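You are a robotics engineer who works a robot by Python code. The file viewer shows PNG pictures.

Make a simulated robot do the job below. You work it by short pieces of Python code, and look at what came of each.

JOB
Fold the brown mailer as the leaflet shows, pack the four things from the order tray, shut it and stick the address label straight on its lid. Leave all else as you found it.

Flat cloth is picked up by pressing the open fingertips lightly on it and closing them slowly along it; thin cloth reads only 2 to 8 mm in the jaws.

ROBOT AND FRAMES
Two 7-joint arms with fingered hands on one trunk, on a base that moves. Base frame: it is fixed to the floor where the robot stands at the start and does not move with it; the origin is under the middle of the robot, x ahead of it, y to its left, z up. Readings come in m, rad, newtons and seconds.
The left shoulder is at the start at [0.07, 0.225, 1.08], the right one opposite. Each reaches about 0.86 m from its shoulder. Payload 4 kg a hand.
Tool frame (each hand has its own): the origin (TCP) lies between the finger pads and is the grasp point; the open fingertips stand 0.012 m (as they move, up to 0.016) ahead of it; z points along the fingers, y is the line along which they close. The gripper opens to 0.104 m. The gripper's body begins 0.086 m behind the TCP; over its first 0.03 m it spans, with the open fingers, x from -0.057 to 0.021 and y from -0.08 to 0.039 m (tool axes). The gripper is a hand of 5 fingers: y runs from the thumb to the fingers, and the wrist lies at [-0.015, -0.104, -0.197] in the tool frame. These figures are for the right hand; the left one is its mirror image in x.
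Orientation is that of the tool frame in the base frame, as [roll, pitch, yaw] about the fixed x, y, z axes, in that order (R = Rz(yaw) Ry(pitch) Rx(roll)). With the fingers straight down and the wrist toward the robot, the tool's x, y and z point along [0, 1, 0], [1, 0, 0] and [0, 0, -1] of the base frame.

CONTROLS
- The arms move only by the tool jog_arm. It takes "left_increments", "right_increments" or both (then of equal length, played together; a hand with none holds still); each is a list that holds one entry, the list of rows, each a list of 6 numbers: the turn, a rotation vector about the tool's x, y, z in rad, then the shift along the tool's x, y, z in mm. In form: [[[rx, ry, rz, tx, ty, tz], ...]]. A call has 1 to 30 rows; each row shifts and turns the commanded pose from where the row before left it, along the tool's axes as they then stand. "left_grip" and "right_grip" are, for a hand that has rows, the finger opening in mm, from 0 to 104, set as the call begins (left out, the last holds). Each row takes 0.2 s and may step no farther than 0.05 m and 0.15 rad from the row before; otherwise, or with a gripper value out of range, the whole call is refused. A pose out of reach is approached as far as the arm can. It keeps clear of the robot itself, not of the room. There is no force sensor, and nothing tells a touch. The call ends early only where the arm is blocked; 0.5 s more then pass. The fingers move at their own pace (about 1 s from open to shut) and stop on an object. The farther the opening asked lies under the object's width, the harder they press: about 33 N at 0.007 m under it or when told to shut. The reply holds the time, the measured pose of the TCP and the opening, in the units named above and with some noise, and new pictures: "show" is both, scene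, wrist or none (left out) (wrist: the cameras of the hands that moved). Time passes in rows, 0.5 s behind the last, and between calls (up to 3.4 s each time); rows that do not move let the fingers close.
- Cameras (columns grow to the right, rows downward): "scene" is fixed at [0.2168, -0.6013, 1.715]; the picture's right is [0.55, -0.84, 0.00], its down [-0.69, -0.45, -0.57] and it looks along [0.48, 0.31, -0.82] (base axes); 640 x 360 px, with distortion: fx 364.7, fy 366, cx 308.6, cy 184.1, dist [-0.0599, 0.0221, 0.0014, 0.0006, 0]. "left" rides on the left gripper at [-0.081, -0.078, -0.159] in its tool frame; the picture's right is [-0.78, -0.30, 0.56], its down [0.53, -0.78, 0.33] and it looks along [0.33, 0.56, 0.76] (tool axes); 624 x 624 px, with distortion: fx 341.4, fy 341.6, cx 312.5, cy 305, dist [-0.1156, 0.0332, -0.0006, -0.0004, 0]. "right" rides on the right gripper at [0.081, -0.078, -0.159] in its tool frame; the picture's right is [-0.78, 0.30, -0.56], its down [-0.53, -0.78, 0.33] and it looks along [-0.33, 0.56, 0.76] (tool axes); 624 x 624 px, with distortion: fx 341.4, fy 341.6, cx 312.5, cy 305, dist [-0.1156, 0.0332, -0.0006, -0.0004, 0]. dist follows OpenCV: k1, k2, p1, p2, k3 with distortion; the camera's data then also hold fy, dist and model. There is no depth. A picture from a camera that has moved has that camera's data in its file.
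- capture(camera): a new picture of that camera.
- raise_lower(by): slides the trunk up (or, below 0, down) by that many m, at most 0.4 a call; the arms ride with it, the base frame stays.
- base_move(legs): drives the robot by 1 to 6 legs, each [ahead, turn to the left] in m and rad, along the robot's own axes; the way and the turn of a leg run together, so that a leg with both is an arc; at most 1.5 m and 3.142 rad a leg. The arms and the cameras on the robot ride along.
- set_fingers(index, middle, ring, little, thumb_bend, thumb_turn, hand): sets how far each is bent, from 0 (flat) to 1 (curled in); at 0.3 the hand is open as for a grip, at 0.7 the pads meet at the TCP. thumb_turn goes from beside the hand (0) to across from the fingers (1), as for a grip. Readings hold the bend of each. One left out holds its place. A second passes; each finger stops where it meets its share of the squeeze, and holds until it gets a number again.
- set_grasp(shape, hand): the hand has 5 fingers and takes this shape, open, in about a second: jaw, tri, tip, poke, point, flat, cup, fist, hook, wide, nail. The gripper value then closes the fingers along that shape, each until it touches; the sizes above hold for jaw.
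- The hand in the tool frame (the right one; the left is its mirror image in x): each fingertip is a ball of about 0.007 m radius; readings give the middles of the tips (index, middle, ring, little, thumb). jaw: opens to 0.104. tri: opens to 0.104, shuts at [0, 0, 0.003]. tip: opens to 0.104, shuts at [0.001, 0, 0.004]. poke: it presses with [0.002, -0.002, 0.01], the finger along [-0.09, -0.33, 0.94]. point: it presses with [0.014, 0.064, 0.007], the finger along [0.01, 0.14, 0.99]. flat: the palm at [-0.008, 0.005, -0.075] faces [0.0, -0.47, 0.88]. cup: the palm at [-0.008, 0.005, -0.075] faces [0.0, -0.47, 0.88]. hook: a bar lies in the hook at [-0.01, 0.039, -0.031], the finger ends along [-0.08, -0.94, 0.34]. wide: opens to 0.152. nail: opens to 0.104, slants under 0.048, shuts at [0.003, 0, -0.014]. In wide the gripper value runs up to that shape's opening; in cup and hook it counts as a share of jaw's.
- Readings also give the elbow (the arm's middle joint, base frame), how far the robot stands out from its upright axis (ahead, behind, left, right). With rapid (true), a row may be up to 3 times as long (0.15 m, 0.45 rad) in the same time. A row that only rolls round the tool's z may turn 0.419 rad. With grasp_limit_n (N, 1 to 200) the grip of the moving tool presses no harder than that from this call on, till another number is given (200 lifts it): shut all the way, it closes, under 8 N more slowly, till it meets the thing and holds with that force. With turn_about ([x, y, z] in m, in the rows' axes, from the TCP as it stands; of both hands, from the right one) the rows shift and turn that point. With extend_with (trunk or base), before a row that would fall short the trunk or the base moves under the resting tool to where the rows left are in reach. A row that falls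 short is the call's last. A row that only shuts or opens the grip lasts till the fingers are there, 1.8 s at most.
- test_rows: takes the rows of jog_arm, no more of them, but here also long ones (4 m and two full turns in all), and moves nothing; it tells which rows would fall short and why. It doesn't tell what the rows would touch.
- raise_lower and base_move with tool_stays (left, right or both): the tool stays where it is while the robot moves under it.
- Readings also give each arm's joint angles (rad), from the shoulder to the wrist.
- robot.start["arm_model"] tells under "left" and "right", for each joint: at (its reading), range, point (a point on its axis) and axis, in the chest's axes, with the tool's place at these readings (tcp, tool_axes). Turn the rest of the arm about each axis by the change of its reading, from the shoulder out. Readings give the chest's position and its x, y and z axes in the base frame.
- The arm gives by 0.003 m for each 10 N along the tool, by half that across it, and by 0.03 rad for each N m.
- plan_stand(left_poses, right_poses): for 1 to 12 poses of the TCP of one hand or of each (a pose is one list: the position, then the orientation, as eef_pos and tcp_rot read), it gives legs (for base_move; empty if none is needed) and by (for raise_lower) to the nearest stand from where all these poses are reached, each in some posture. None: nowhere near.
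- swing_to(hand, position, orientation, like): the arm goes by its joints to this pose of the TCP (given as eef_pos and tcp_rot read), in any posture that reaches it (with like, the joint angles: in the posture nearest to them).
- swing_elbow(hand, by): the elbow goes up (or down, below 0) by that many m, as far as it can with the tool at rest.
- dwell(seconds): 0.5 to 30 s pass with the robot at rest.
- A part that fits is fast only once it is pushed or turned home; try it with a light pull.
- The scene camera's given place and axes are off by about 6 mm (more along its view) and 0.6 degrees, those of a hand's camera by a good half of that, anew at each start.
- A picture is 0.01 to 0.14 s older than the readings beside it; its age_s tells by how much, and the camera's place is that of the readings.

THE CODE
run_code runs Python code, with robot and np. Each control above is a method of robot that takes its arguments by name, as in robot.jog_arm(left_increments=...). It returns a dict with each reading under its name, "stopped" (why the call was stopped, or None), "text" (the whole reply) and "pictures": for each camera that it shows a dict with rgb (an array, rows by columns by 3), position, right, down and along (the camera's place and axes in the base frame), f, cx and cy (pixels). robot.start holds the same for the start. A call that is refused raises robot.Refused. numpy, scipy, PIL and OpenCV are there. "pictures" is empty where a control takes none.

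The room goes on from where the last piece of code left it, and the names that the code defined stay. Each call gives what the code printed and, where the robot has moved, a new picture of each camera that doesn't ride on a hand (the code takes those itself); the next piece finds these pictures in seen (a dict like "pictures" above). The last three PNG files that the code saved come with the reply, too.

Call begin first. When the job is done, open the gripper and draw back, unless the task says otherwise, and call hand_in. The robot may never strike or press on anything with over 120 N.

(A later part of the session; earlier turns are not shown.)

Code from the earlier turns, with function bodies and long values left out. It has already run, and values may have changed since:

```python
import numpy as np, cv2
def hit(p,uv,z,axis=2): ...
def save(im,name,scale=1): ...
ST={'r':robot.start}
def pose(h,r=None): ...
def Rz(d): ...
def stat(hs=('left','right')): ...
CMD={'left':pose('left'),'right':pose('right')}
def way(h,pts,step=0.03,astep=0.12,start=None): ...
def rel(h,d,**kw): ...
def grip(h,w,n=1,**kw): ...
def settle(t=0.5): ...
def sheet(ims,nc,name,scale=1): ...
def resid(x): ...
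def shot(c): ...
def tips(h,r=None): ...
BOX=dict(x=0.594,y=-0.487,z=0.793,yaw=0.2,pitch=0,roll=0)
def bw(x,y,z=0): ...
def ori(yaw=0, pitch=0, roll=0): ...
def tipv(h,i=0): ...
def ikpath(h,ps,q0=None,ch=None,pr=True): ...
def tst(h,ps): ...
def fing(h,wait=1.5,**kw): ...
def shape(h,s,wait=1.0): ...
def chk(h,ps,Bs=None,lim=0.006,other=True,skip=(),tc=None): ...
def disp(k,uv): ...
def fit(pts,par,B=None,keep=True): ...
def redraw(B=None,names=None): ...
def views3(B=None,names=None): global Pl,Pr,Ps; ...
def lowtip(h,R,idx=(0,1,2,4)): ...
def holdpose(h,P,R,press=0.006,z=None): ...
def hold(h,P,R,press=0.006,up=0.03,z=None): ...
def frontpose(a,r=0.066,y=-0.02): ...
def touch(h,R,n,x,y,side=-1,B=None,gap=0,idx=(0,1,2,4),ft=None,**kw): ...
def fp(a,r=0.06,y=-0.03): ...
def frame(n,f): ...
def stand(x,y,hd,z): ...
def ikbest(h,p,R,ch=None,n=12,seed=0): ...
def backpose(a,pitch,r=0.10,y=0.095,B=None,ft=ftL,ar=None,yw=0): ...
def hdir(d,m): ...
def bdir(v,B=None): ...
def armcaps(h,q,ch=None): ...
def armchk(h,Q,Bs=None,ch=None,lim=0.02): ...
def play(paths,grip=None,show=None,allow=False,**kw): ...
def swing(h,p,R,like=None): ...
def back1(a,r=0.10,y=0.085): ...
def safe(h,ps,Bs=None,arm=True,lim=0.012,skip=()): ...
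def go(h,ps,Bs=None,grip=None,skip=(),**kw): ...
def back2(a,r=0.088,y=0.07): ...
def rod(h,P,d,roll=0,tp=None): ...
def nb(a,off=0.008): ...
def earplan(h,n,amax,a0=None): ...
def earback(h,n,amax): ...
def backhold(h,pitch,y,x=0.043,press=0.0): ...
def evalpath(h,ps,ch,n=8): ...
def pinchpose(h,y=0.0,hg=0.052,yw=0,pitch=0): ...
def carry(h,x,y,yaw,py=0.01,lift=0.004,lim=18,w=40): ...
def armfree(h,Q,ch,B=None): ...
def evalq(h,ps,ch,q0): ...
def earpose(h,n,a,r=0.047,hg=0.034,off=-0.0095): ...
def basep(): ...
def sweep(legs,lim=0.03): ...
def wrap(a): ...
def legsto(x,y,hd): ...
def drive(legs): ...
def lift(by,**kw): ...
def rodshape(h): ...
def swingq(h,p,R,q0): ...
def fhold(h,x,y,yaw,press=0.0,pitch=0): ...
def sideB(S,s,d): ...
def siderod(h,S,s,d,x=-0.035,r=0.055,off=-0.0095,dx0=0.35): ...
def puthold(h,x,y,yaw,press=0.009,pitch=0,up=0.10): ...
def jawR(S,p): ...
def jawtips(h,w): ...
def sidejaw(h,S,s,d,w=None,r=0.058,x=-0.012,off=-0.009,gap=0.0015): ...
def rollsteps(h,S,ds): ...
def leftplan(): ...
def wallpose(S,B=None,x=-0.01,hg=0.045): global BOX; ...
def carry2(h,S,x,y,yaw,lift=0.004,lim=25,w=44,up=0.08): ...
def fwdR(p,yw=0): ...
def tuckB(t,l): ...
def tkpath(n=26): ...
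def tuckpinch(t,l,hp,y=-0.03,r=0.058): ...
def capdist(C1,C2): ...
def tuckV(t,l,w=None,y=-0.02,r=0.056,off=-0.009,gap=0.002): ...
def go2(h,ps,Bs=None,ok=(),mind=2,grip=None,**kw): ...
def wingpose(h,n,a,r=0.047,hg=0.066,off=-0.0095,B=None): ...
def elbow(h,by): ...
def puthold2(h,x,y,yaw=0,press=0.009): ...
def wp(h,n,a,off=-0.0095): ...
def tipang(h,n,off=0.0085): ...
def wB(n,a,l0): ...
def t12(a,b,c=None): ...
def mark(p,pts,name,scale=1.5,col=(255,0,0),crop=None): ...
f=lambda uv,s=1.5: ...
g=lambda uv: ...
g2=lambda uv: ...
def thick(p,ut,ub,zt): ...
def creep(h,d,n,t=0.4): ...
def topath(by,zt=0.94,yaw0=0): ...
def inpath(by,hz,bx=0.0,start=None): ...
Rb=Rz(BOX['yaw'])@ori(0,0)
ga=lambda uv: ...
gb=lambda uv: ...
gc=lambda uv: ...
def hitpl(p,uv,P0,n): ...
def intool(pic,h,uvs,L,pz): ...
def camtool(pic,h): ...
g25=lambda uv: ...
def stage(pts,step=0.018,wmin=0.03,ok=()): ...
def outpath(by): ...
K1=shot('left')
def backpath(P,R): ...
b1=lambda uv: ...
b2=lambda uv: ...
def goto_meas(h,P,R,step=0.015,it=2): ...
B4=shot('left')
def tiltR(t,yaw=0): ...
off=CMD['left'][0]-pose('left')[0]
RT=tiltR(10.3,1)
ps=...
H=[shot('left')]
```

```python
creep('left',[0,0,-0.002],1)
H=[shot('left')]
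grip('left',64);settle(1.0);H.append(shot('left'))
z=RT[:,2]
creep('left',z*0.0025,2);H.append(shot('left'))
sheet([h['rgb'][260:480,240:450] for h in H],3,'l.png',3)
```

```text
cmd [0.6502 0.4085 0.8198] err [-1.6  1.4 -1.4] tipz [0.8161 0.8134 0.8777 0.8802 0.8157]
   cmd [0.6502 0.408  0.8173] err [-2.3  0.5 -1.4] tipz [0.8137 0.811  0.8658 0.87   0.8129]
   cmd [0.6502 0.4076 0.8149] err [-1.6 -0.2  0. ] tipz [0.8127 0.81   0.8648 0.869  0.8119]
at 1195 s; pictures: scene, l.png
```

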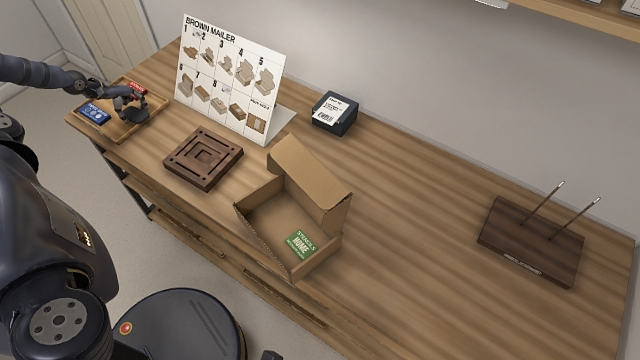

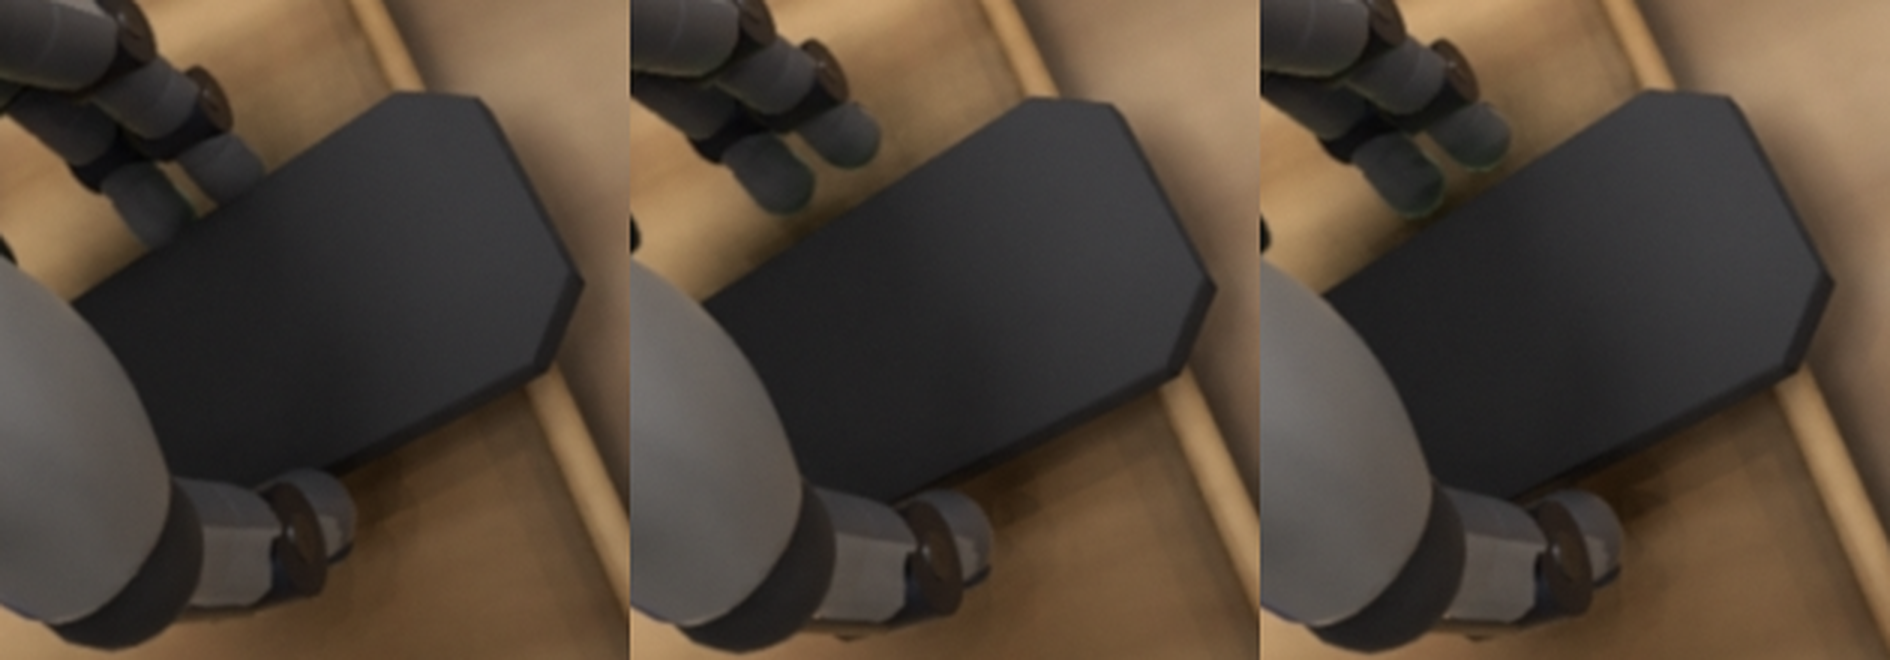

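```python
creep('left',z*0.001,1)
grip('left',0,grasp_limit_n=9);settle(1.5)
print('w',ST['r']['left_gripper_width'],np.round(ST['r']['left_fingertips'],4)[[0,1,4]].tolist(),np.round(tips('left')[:,2],4))
H=[shot('left')]
play({'left':way('left',[(CMD['left'][0]+[0,0,0.012],RT),(CMD['left'][0]+[0,0,0.028],ori(0,0))],step=0.004,astep=0.04)});settle(0.5);H.append(shot('left'))
print('w',ST['r']['left_gripper_width'],np.round(ST['r']['left_fingertips'],4)[[0,1,4]].tolist())
settle(5);H.append(shot('left'))
print('w',ST['r']['left_gripper_width'],np.round(ST['r']['left_fingertips'],4)[[0,1,4]].tolist())
sheet([h['rgb'][260:480,240:450] for h in H],3,'l.png',3)
```

```text
cmd [0.6502 0.4074 0.8139] err [-1.5  1.2 -0.8] tipz [0.811  0.8082 0.8631 0.8672 0.8101]
w 0.0501 [[-0.0095, 0.032, 0.0039], [0.008, 0.0325, 0.0042], [0.0002, -0.0347, 0.0028]] [0.8109 0.8075 0.8723 0.8751 0.8104]
w 0.0501 [[-0.0095, 0.032, 0.0039], [0.008, 0.0325, 0.0042], [0.0002, -0.0347, 0.0028]]
w 0.0501 [[-0.0095, 0.032, 0.0039], [0.008, 0.0325, 0.0042], [0.0002, -0.0347, 0.0028]]
at 1206 s; pictures: scene, l.png
```

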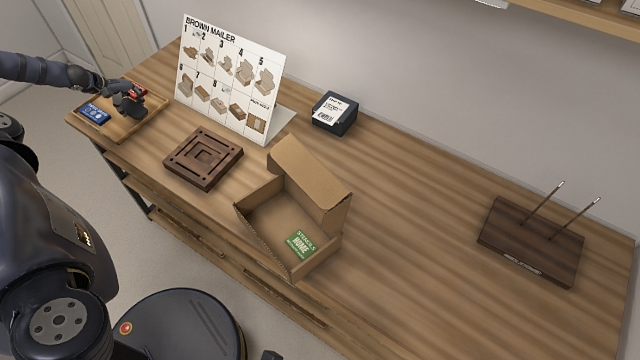

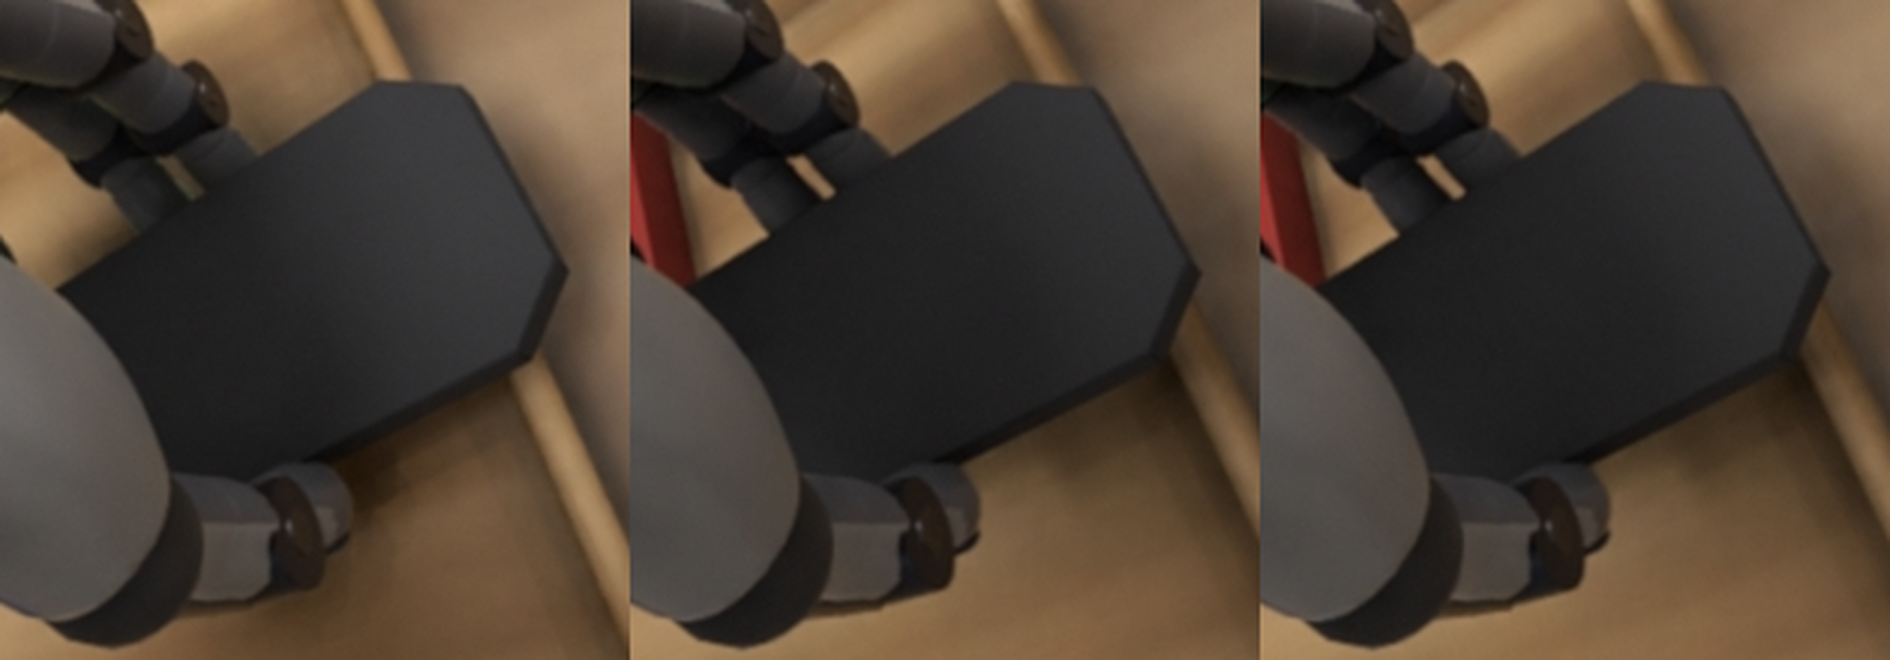

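```python
def tobox(P): return Rz(-BOX['yaw'])@(np.array(P)-[BOX['x'],BOX['y'],BOX['z']])
print('green in box',[np.round(tobox(hit(K1,f(u),0.802)),4) for u in ((488,504),(586,441),(628,509),(517,573))])
H=[]
try:
    stage([(np.array([0.665,0.28,0.865]),ori(-5,0))])
    stage([(np.array([0.66,0.22,0.875]),ori(-8,0)),(np.array([0.66,0.06,0.88]),ori(-12,0))])
    stage([(np.array([0.60,-0.07,0.915]),ori(-18,0))])
    stage([(bw(-0.062,0.15,0.125),Rb),(bw(-0.055,0.043,0.125),Rb)])
finally:
    sheet([h['rgb'][260:480,240:450] for h in H],4,'l.png',2.2)
```

```text
green in box [array([ 0.0256, -0.0172,  0.009 ]), array([ 0.0259, -0.0956,  0.009 ]), array([-0.027 , -0.0983,  0.009 ]), array([-0.0274, -0.0191,  0.009 ])]
left near: {}
left every row is in reach
w 0.05 [[-0.0095, 0.032, 0.0039], [0.009, 0.0307, 0.0042], [0.0007, -0.0355, 0.0028]]
left near: {}
left every row is in reach
w 0.0504 [[-0.0088, 0.0307, 0.0041], [0.0087, 0.0306, 0.0038], [-0.0002, -0.0355, 0.0025]]
left near: {}
left every row is in reach
w 0.0499 [[-0.0085, 0.0318, 0.0037], [0.0084, 0.032, 0.0042], [0.0009, -0.035, 0.003]]
left near: {}
left every row is in reach
w 0.0498 [[-0.0085, 0.0318, 0.0037], [0.0084, 0.032, 0.0042], [-0.0001, -0.0349, 0.0027]]
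at 1218 s; pictures: scene, l.png
```

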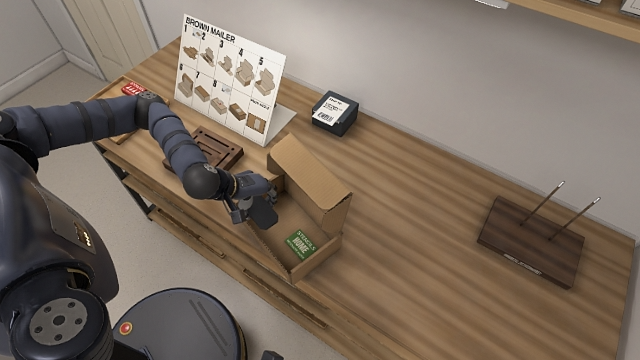

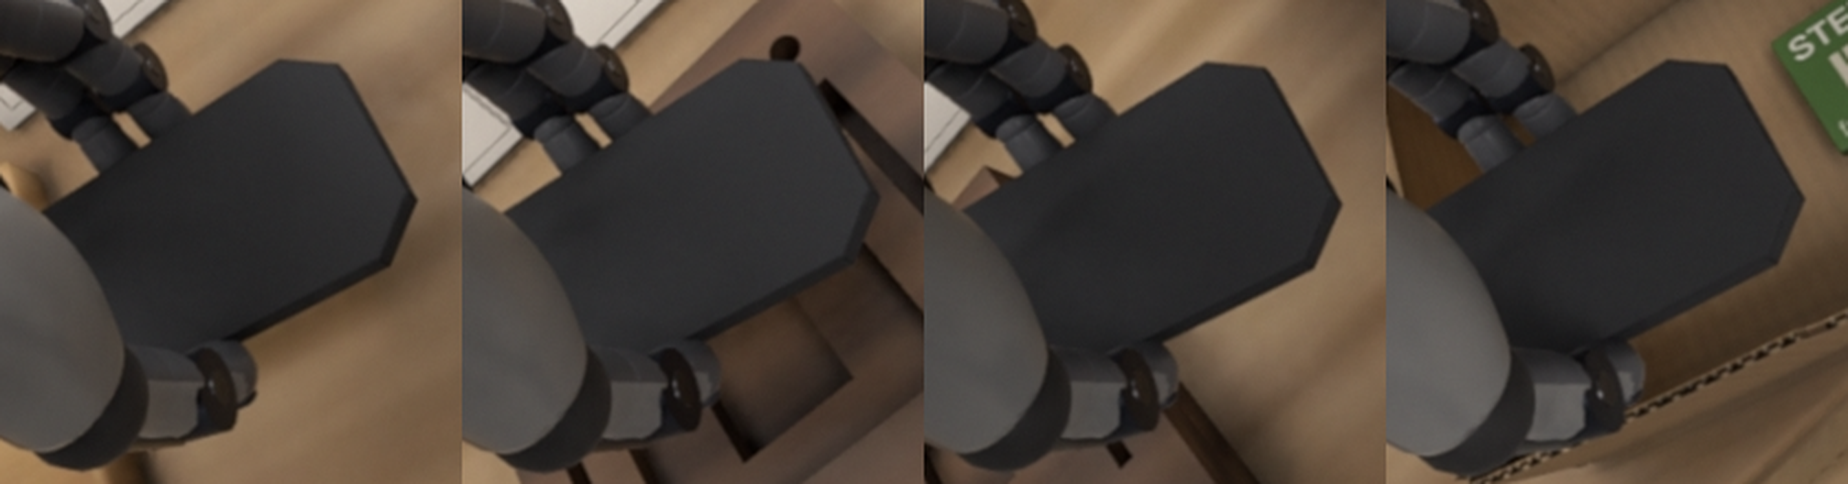

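```python
ps=inpath(0.045,0.026,bx=0.0);go2('left',ps);settle(0.5);stat(('left',))
print(np.round(tobox(pose('left')[0]),4))
K2=shot('left');save(K2['rgb'],'l.png',1.5);Ps=shot('scene');save(Ps['rgb'][130:300,210:380],'s.png',5)
```

```text
left near: {}
left every row is in reach
left [ 0.5881 -0.2553  0.8183] [-3.138  0.     1.257] w 0.0501 q [ 1.03   0.155 -1.545  1.592  0.394 -1.447  1.484] elb [0.5283, 0.0957, 1.0415]
t 1221.4 base [0.1161, -0.0429, -0.297] chest [0.1169, -0.0436, 1.2103]
[-0.0005  0.0475  0.0253]
at 1221 s; pictures: scene, l.png, s.png
```

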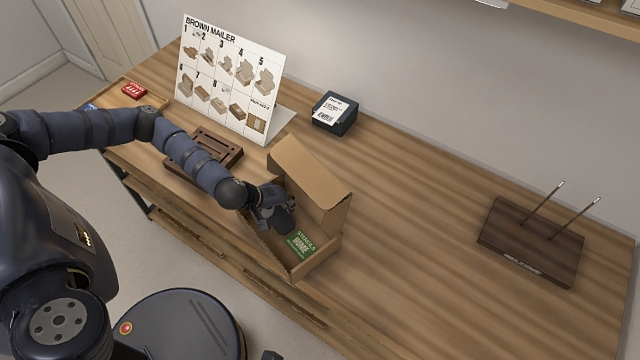

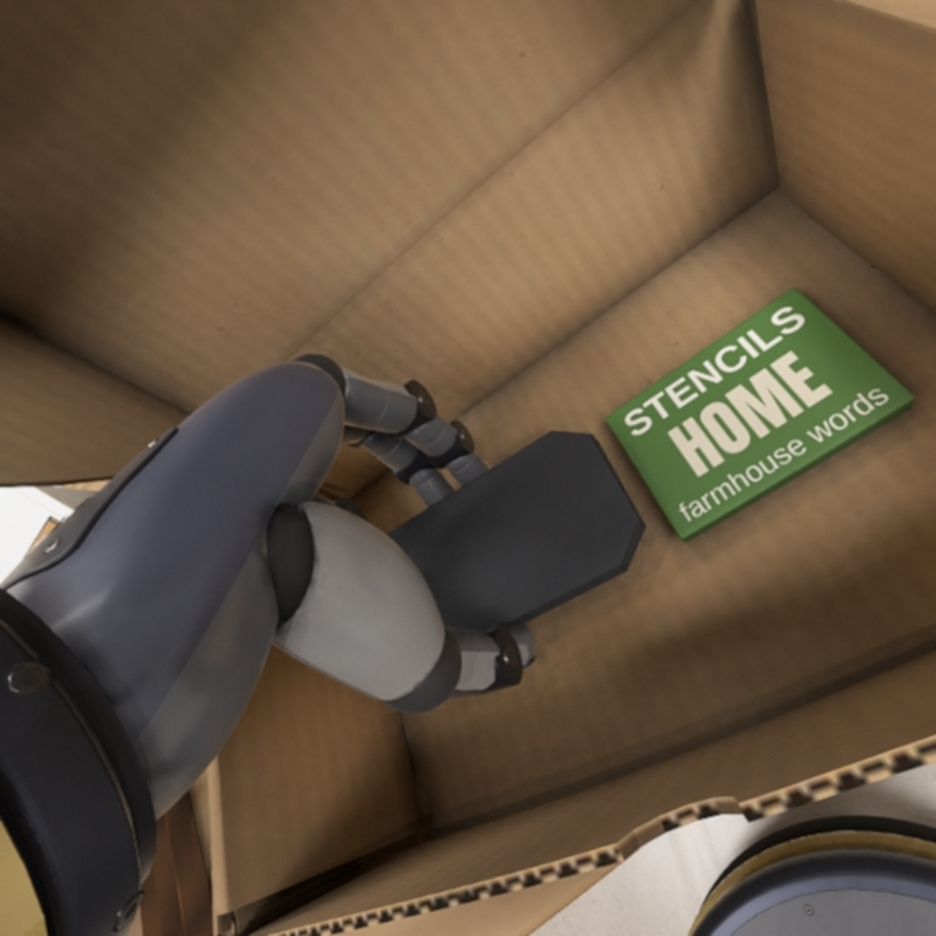

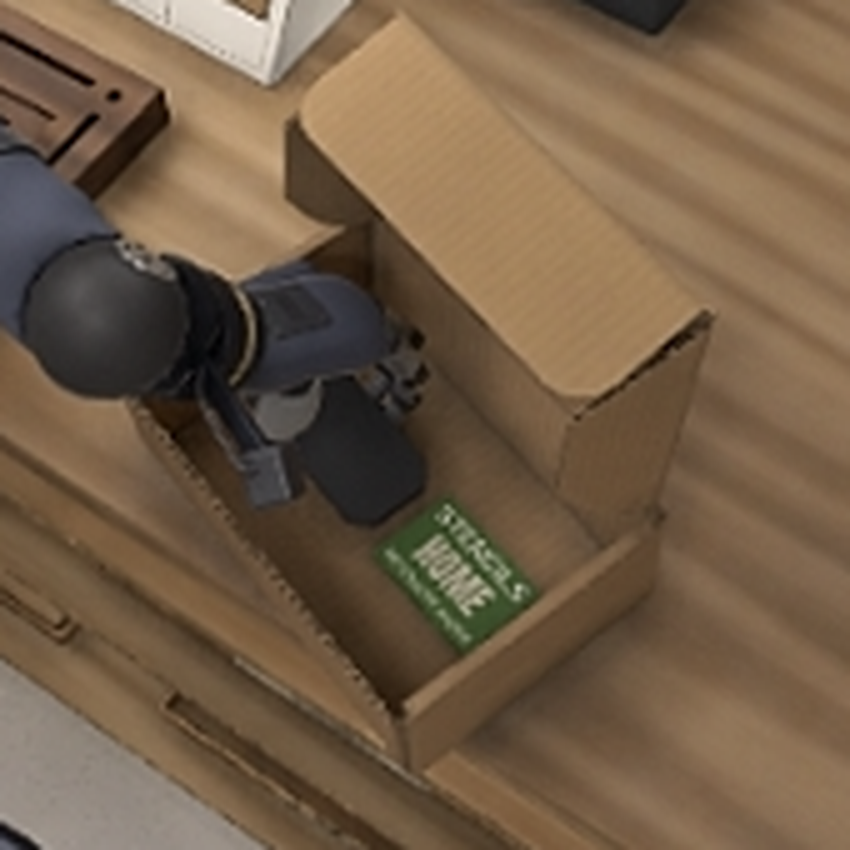

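```python
zt=pose('left')[0][2]+0.001
e=[tobox(hit(K2,f(u),zt)) for u in ((592,435),(640,522))];gq=[tobox(hit(K2,f(u),0.802)) for u in ((606,420),(681,535))]
print(np.round(e,4),np.round(gq,4))
dy=np.clip((max(q[1] for q in gq)+0.003)-min(q[1] for q in e),-0.008,0.004);print(dy)
by=0.045+dy
play({'left':way('left',[(bw(0,by,0.02),Rb),(bw(0,by,0.014),Rb)],step=0.006)});settle(0.5)
print(np.round(tips('left')[:,2],4))
grip('left',66);settle(1.0)
go2('left',outpath(by),ok=('floor','table'));settle(0.5)
K3=shot('left');save(K3['rgb'],'l.png',1.5)
```

```text
[[ 0.0119 -0.0115  0.0263]
 [-0.0231 -0.0115  0.0263]] [[ 0.024  -0.0164  0.009 ]
 [-0.0277 -0.0187  0.009 ]]
-0.0018094995735370729
[0.804  0.8052 0.8747 0.8785 0.8062]
left near: {'floor': ('t2', 12, 0)}
left every row is in reach
at 1229 s; pictures: scene, l.png
```

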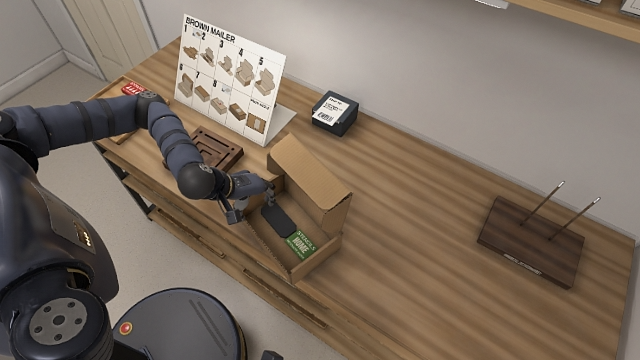

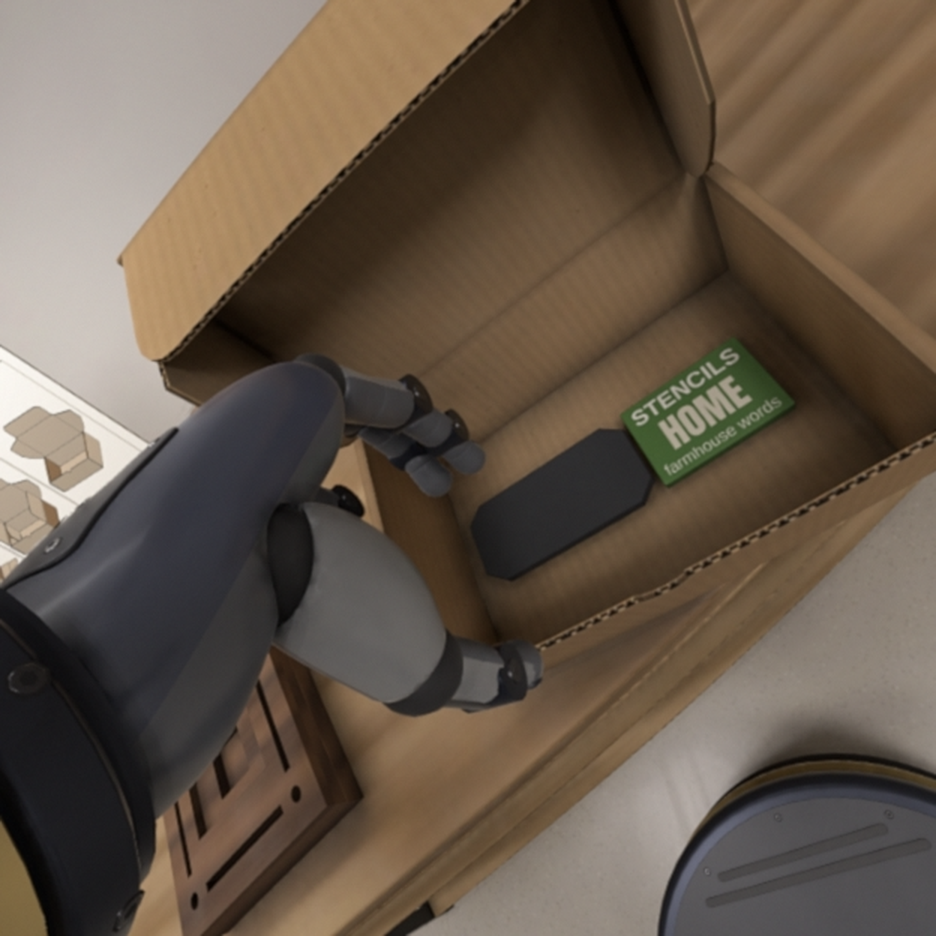

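```python
go2('left',backpath([0.60,0.50,0.87],ori(0,0)),grip=14);settle(0.5)
goto_meas('left',[0.5725,0.541,0.832],ori(0,0),it=1)
print(np.round(tips('left')[[0,1,4]],4))
creep('left',[0,0,-0.005],1);creep('left',[0,0,-0.0015],3)
B5=shot('left');save(B5['rgb'][250:570,200:520],'l.png',3)
```

```text
left near: {}
left every row is in reach
err [-0.7  0.  -1.5]
[[0.5872 0.5326 0.8288]
 [0.5867 0.5507 0.8282]
 [0.5568 0.5413 0.8294]]
   cmd [0.5718 0.541  0.8255] err [-0.1  0.5  0. ] tipz [0.8216 0.821  0.8807 0.8877 0.8222]
   cmd [0.5718 0.541  0.824 ] err [-0.3  1.1  0.7] tipz [0.8208 0.8202 0.8799 0.8869 0.8214]
   cmd [0.5718 0.541  0.8225] err [-0.8  1.3  1.2] tipz [0.8194 0.8192 0.8789 0.8859 0.8212]
left at [0.5725 0.5431 0.8244] err mm [0.7 2.  3.4] deg [-0.2  0.2  0.2] w 0.0151
   cmd [0.5718 0.541  0.821 ] err [0.7 2.2 3.7] tipz [0.8206 0.8202 0.8799 0.8869 0.8223]
at 1244 s; pictures: scene, l.png
```

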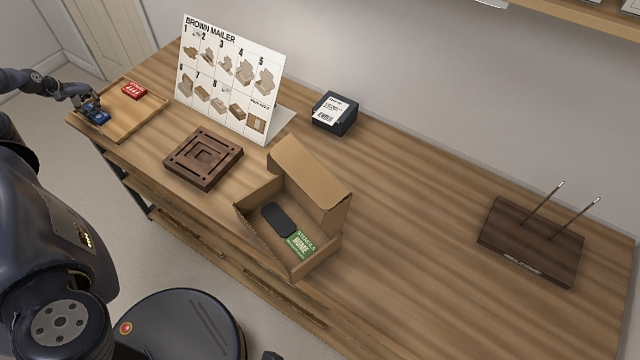

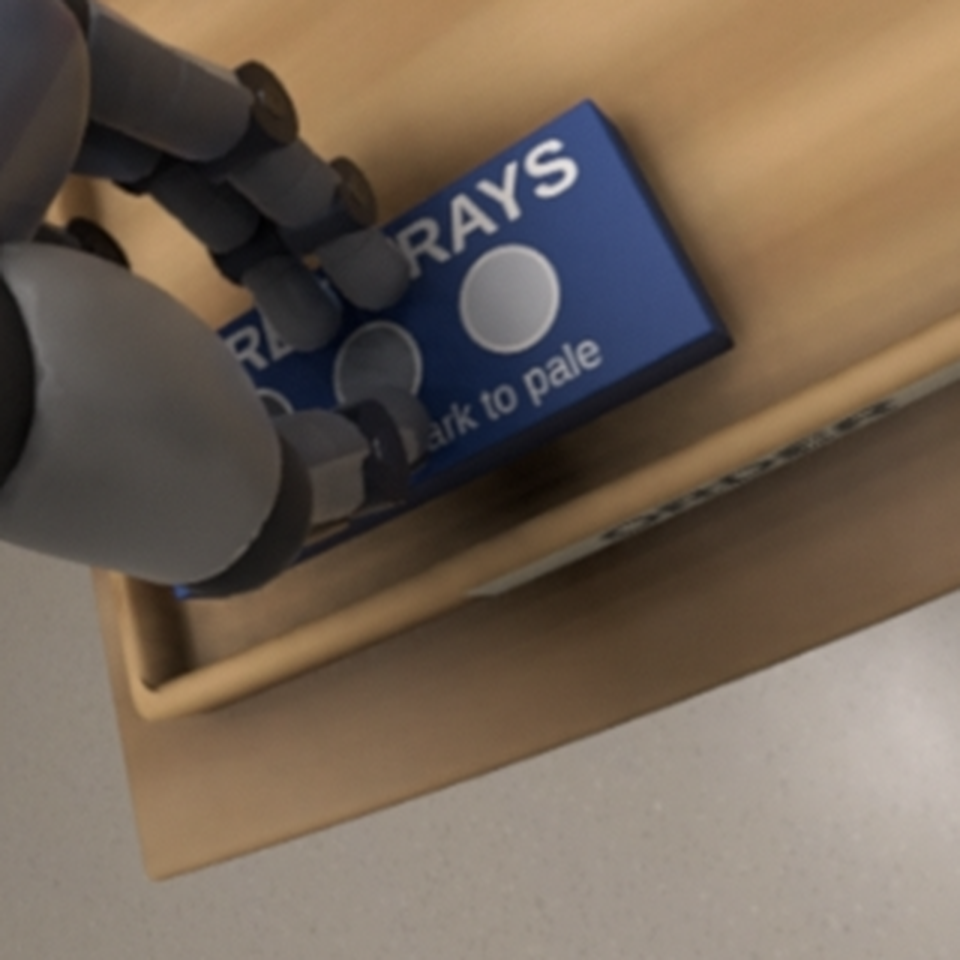

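```python
creep('left',[0,0,0.0018],1)
rel('left',[0.012,-0.006,0],step=0.004);settle(0.5)
B6=shot('left')
pc=hit(B5,(np.array((150,718))+.5)/3-.5+[200,250],0.812)
mark(B6,[pc],'l.png',3,(255,0,0),(180,250,520,570))
print(np.round(pose('left')[0]-CMD['left'][0],4))
```

```text
left at [0.5729 0.5435 0.8249] err mm [1.1 2.4 2.1] deg [-0.2  0.2  0.2] w 0.0147
   cmd [0.5718 0.541  0.8228] err [1.  2.4 1.8] tipz [0.8207 0.8201 0.8798 0.8868 0.8222]
[ 0.0008 -0.0007  0.0009]
at 1247 s; pictures: scene, l.png
```

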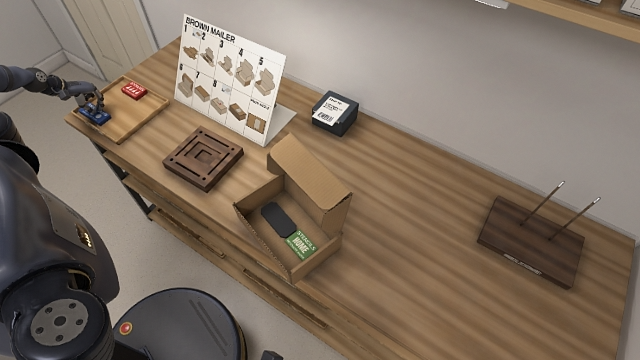

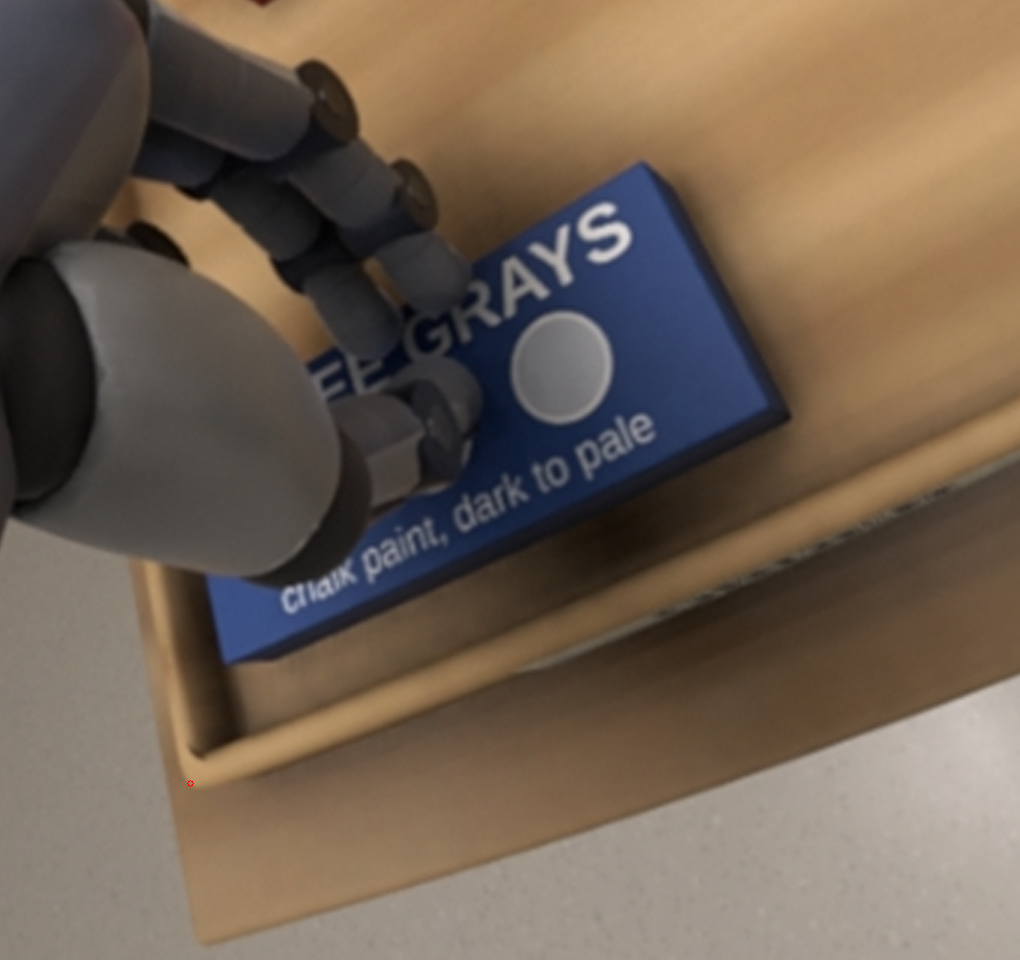

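```python
rel('left',[0,0,0.018],step=0.009);grip('left',72);settle(0.8)
print('blue',[np.round(hit(B6,(np.array(u)+.5)/3-.5+[180,250],0.813),4) for u in ((643,161),(772,404),(224,660))],'rim',[np.round(hit(B6,(np.array(u)+.5)/3-.5+[180,250],0.813),4) for u in ((600,600),(610,625))])
goto_meas('left',[0.5855,0.541,0.829],ori(0,0),it=2)
print(np.round(tips('left')[[0,1,4]],4))
B7=shot('left');save(B7['rgb'][280:600,200:520],'l.png',3)
```

```text
blue [array([0.5954, 0.4822, 0.813 ]), array([0.547 , 0.4823, 0.813 ]), array([0.5492, 0.6007, 0.813 ])] rim [array([0.5315, 0.5213, 0.813 ]), array([0.5274, 0.5212, 0.813 ])]
err [ 2.6 -0.8  0.2]
err [-1.1 -0.8 -0.7]
[[0.6285 0.5309 0.8246]
 [0.6285 0.5486 0.8241]
 [0.5419 0.54   0.8256]]
at 1254 s; pictures: scene, l.png
```

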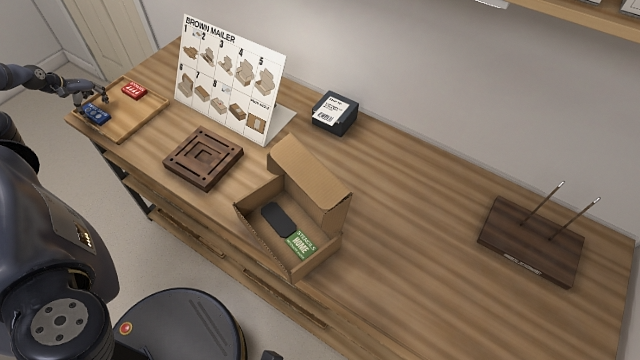

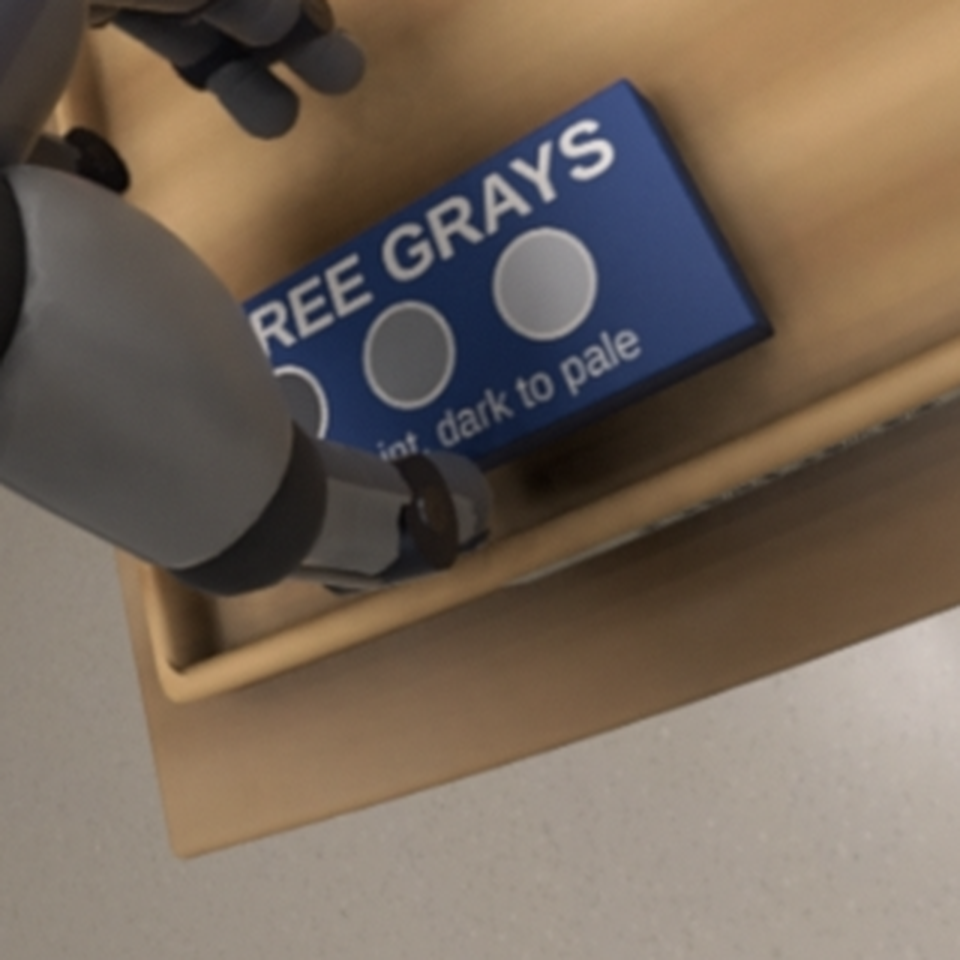

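```python
creep('left',[-0.0015,0,-0.007],1);creep('left',[0,0,-0.003],2)
print(np.round(tips('left')[[0,1,4]],4))
rel('left',[0.012,0,-0.001],step=0.003);settle(0.5)
B8=shot('left')
creep('left',[0.003,0,-0.005],1)
print(np.round(tips('left')[[0,1,4]],4))
B9=shot('left');sheet([B8['rgb'][280:600,200:520],B9['rgb'][280:600,200:520]],2,'l.png',2.5)
```

```text
cmd [0.5855 0.5393 0.8215] err [-0.5 -0.5  0.1] tipz [0.818  0.8176 0.8762 0.884  0.819 ]
   cmd [0.5855 0.5393 0.8185] err [-0.6  0.7  0.4] tipz [0.8152 0.8147 0.8735 0.8813 0.8164]
   cmd [0.5855 0.5393 0.8155] err [-0.3  1.2 -0.1] tipz [0.8117 0.8113 0.87   0.8777 0.8129]
[[0.628  0.5314 0.8117]
 [0.628  0.5491 0.8113]
 [0.5418 0.54   0.8129]]
   cmd [0.6005 0.5393 0.8095] err [-0.7  1.1 -0.2] tipz [0.8057 0.8052 0.8639 0.8717 0.8062]
[[0.6426 0.5314 0.8057]
 [0.6426 0.5491 0.8052]
 [0.5558 0.5401 0.8062]]
at 1260 s; pictures: scene, l.png
```

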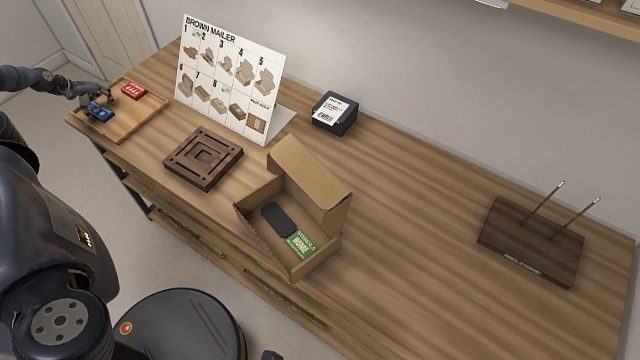

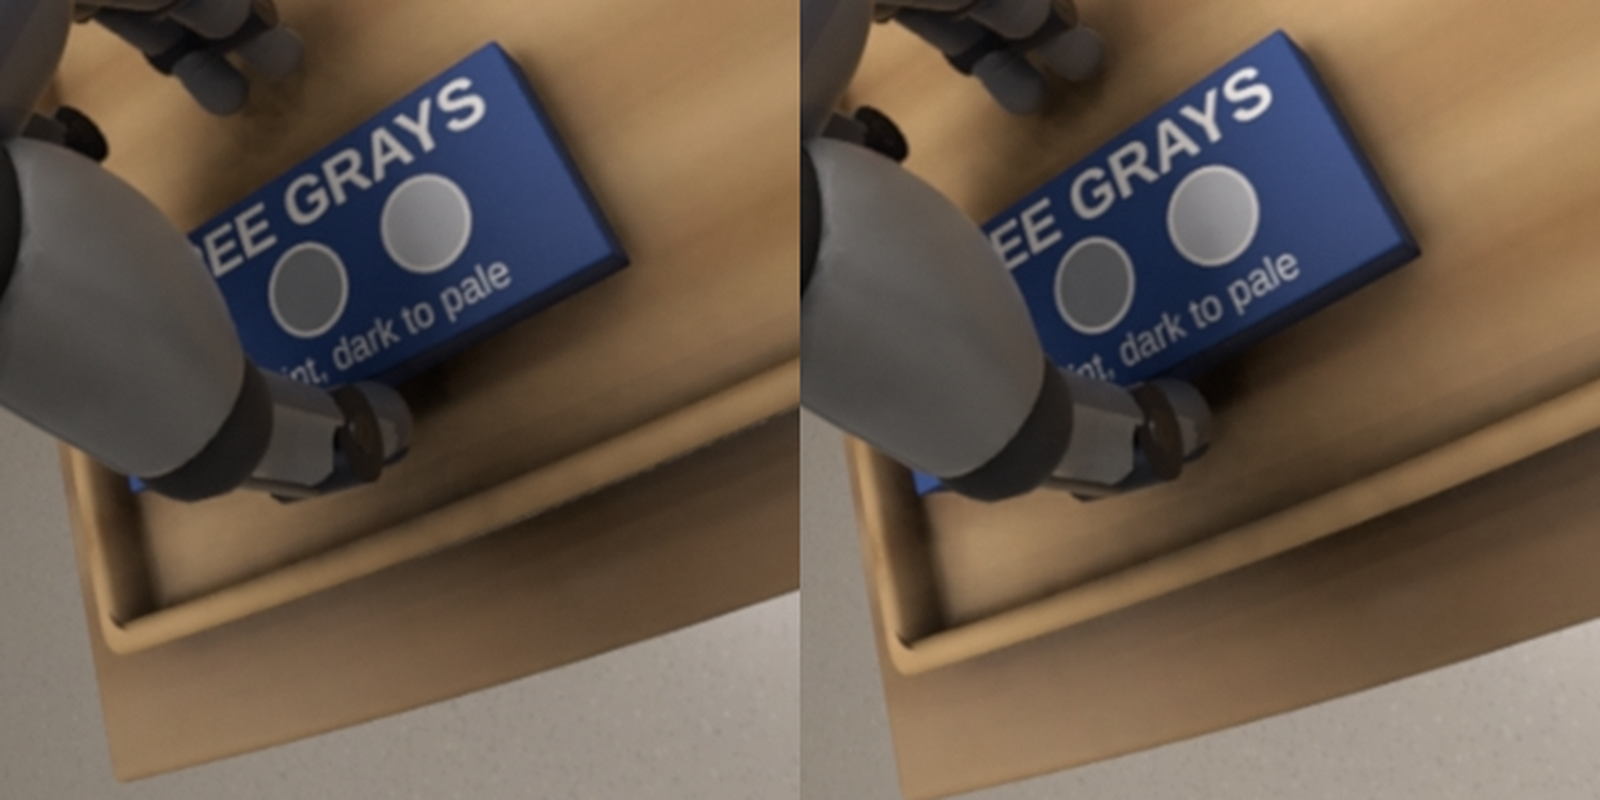

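```python
grip('left',57);settle(1.0)
creep('left',[-0.0035,0,-0.0005],1)
grip('left',0,grasp_limit_n=12);settle(1.5)
print('w',ST['r']['left_gripper_width'],np.round(ST['r']['left_fingertips'],4)[[0,1,4]].tolist(),np.round(tips('left')[:,2],4))
H=[shot('left')]
rel('left',[0.003,-0.004,0.012],step=0.004);rel('left',[0.01,-0.01,0.015],step=0.006);settle(0.5);H.append(shot('left'))
print('w',ST['r']['left_gripper_width'],np.round(ST['r']['left_fingertips'],4)[[0,1,4]].tolist())
settle(5);H.append(shot('left'))
print('w',ST['r']['left_gripper_width'],np.round(ST['r']['left_fingertips'],4)[[0,1,4]].tolist())
sheet([h['rgb'][260:480,240:450] for h in H],3,'l.png',3)
```

```text
cmd [0.597  0.5393 0.809 ] err [-0.9  0.7 -0.2] tipz [0.8052 0.8043 0.8653 0.8705 0.8054]
w 0.0436 [[-0.0085, 0.0297, 0.0037], [0.0095, 0.0288, 0.0041], [0.0002, -0.0297, 0.0027]] [0.8051 0.8046 0.8743 0.8793 0.8064]
w 0.0432 [[-0.0085, 0.0297, 0.0037], [0.0095, 0.0288, 0.0041], [0.0002, -0.0297, 0.0027]]
w 0.0435 [[-0.0085, 0.029, 0.0043], [0.0095, 0.0288, 0.0041], [0.0009, -0.0305, 0.0022]]
at 1274 s; pictures: scene, l.png
```

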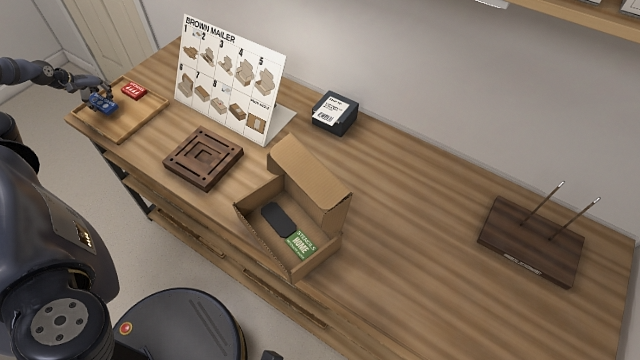

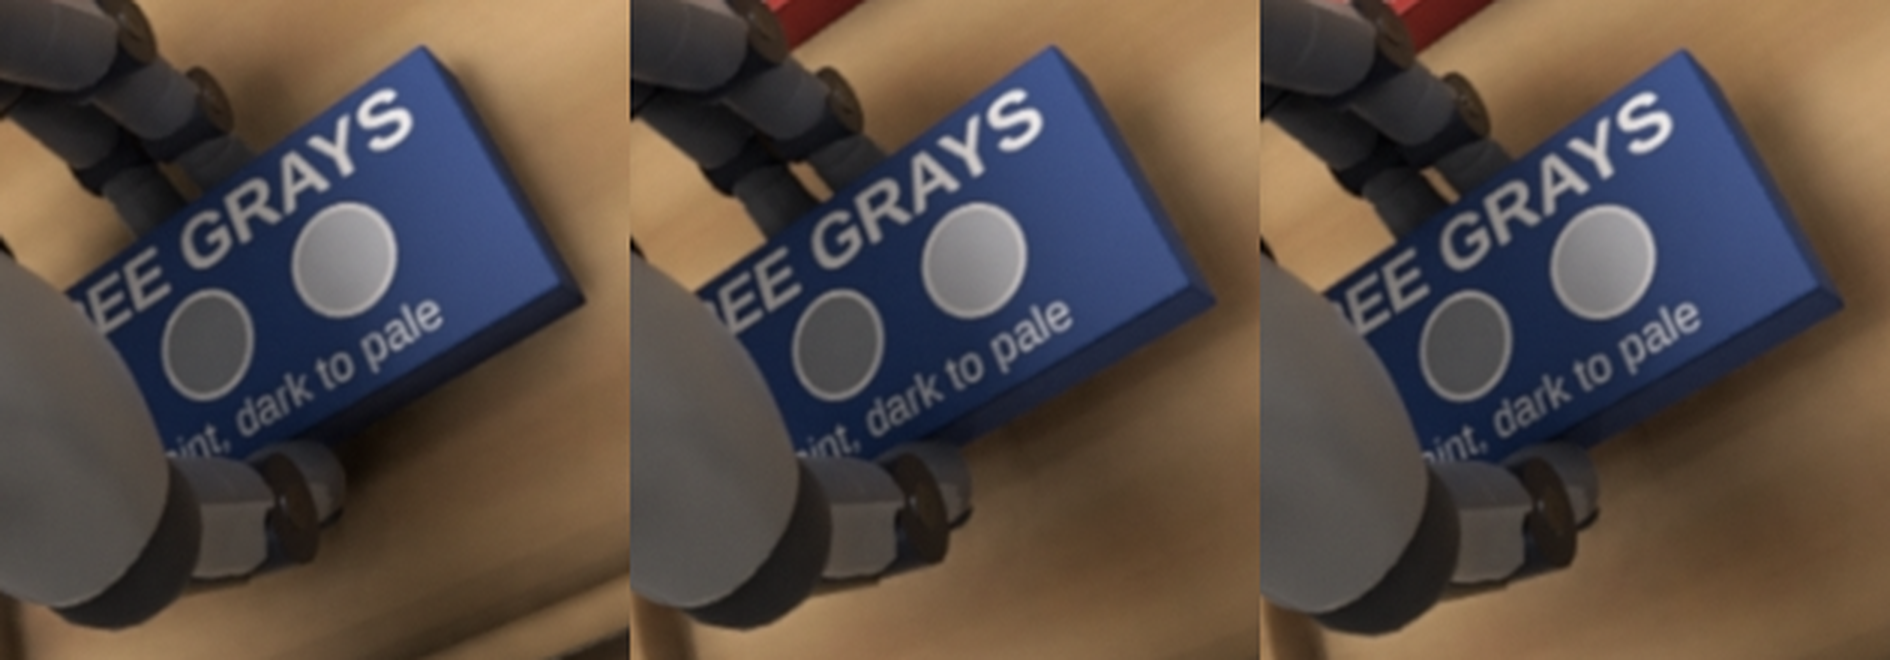

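```python
H=[]
try:
    stage([(np.array([0.63,0.45,0.85]),ori(0,0)),(np.array([0.665,0.28,0.865]),ori(-5,0))])
    stage([(np.array([0.66,0.22,0.875]),ori(-8,0)),(np.array([0.66,0.06,0.88]),ori(-12,0))])
    stage([(np.array([0.60,-0.07,0.915]),ori(-18,0))])
    stage([(bw(-0.062,0.15,0.125),Rb),(bw(-0.055,0.040,0.125),Rb)])
    ps=inpath(0.040,0.036,bx=-0.003);go2('left',ps);settle(0.5)
finally:
    sheet([h['rgb'][260:480,240:450] for h in H],4,'s.png',2.2)
print(np.round(tobox(pose('left')[0]),4))
K4=shot('left');save(K4['rgb'],'l.png',1.5)
```

```text
left near: {}
left every row is in reach
w 0.0435 [[-0.0085, 0.029, 0.0043], [0.0095, 0.0288, 0.0041], [0.0009, -0.0305, 0.0022]]
left near: {}
left every row is in reach
w 0.0441 [[-0.0088, 0.0297, 0.0048], [0.0095, 0.0288, 0.0041], [0.0009, -0.0305, 0.0022]]
left near: {}
left every row is in reach
w 0.0441 [[-0.0088, 0.0297, 0.0048], [0.0095, 0.0288, 0.0041], [0.0009, -0.0305, 0.0022]]
left near: {}
left every row is in reach
w 0.0441 [[-0.0088, 0.0297, 0.0048], [0.0095, 0.0288, 0.0041], [0.0009, -0.0305, 0.0022]]
left near: {}
left every row is in reach
[-0.0011  0.0399  0.038 ]
at 1290 s; pictures: scene, s.png, l.png
```

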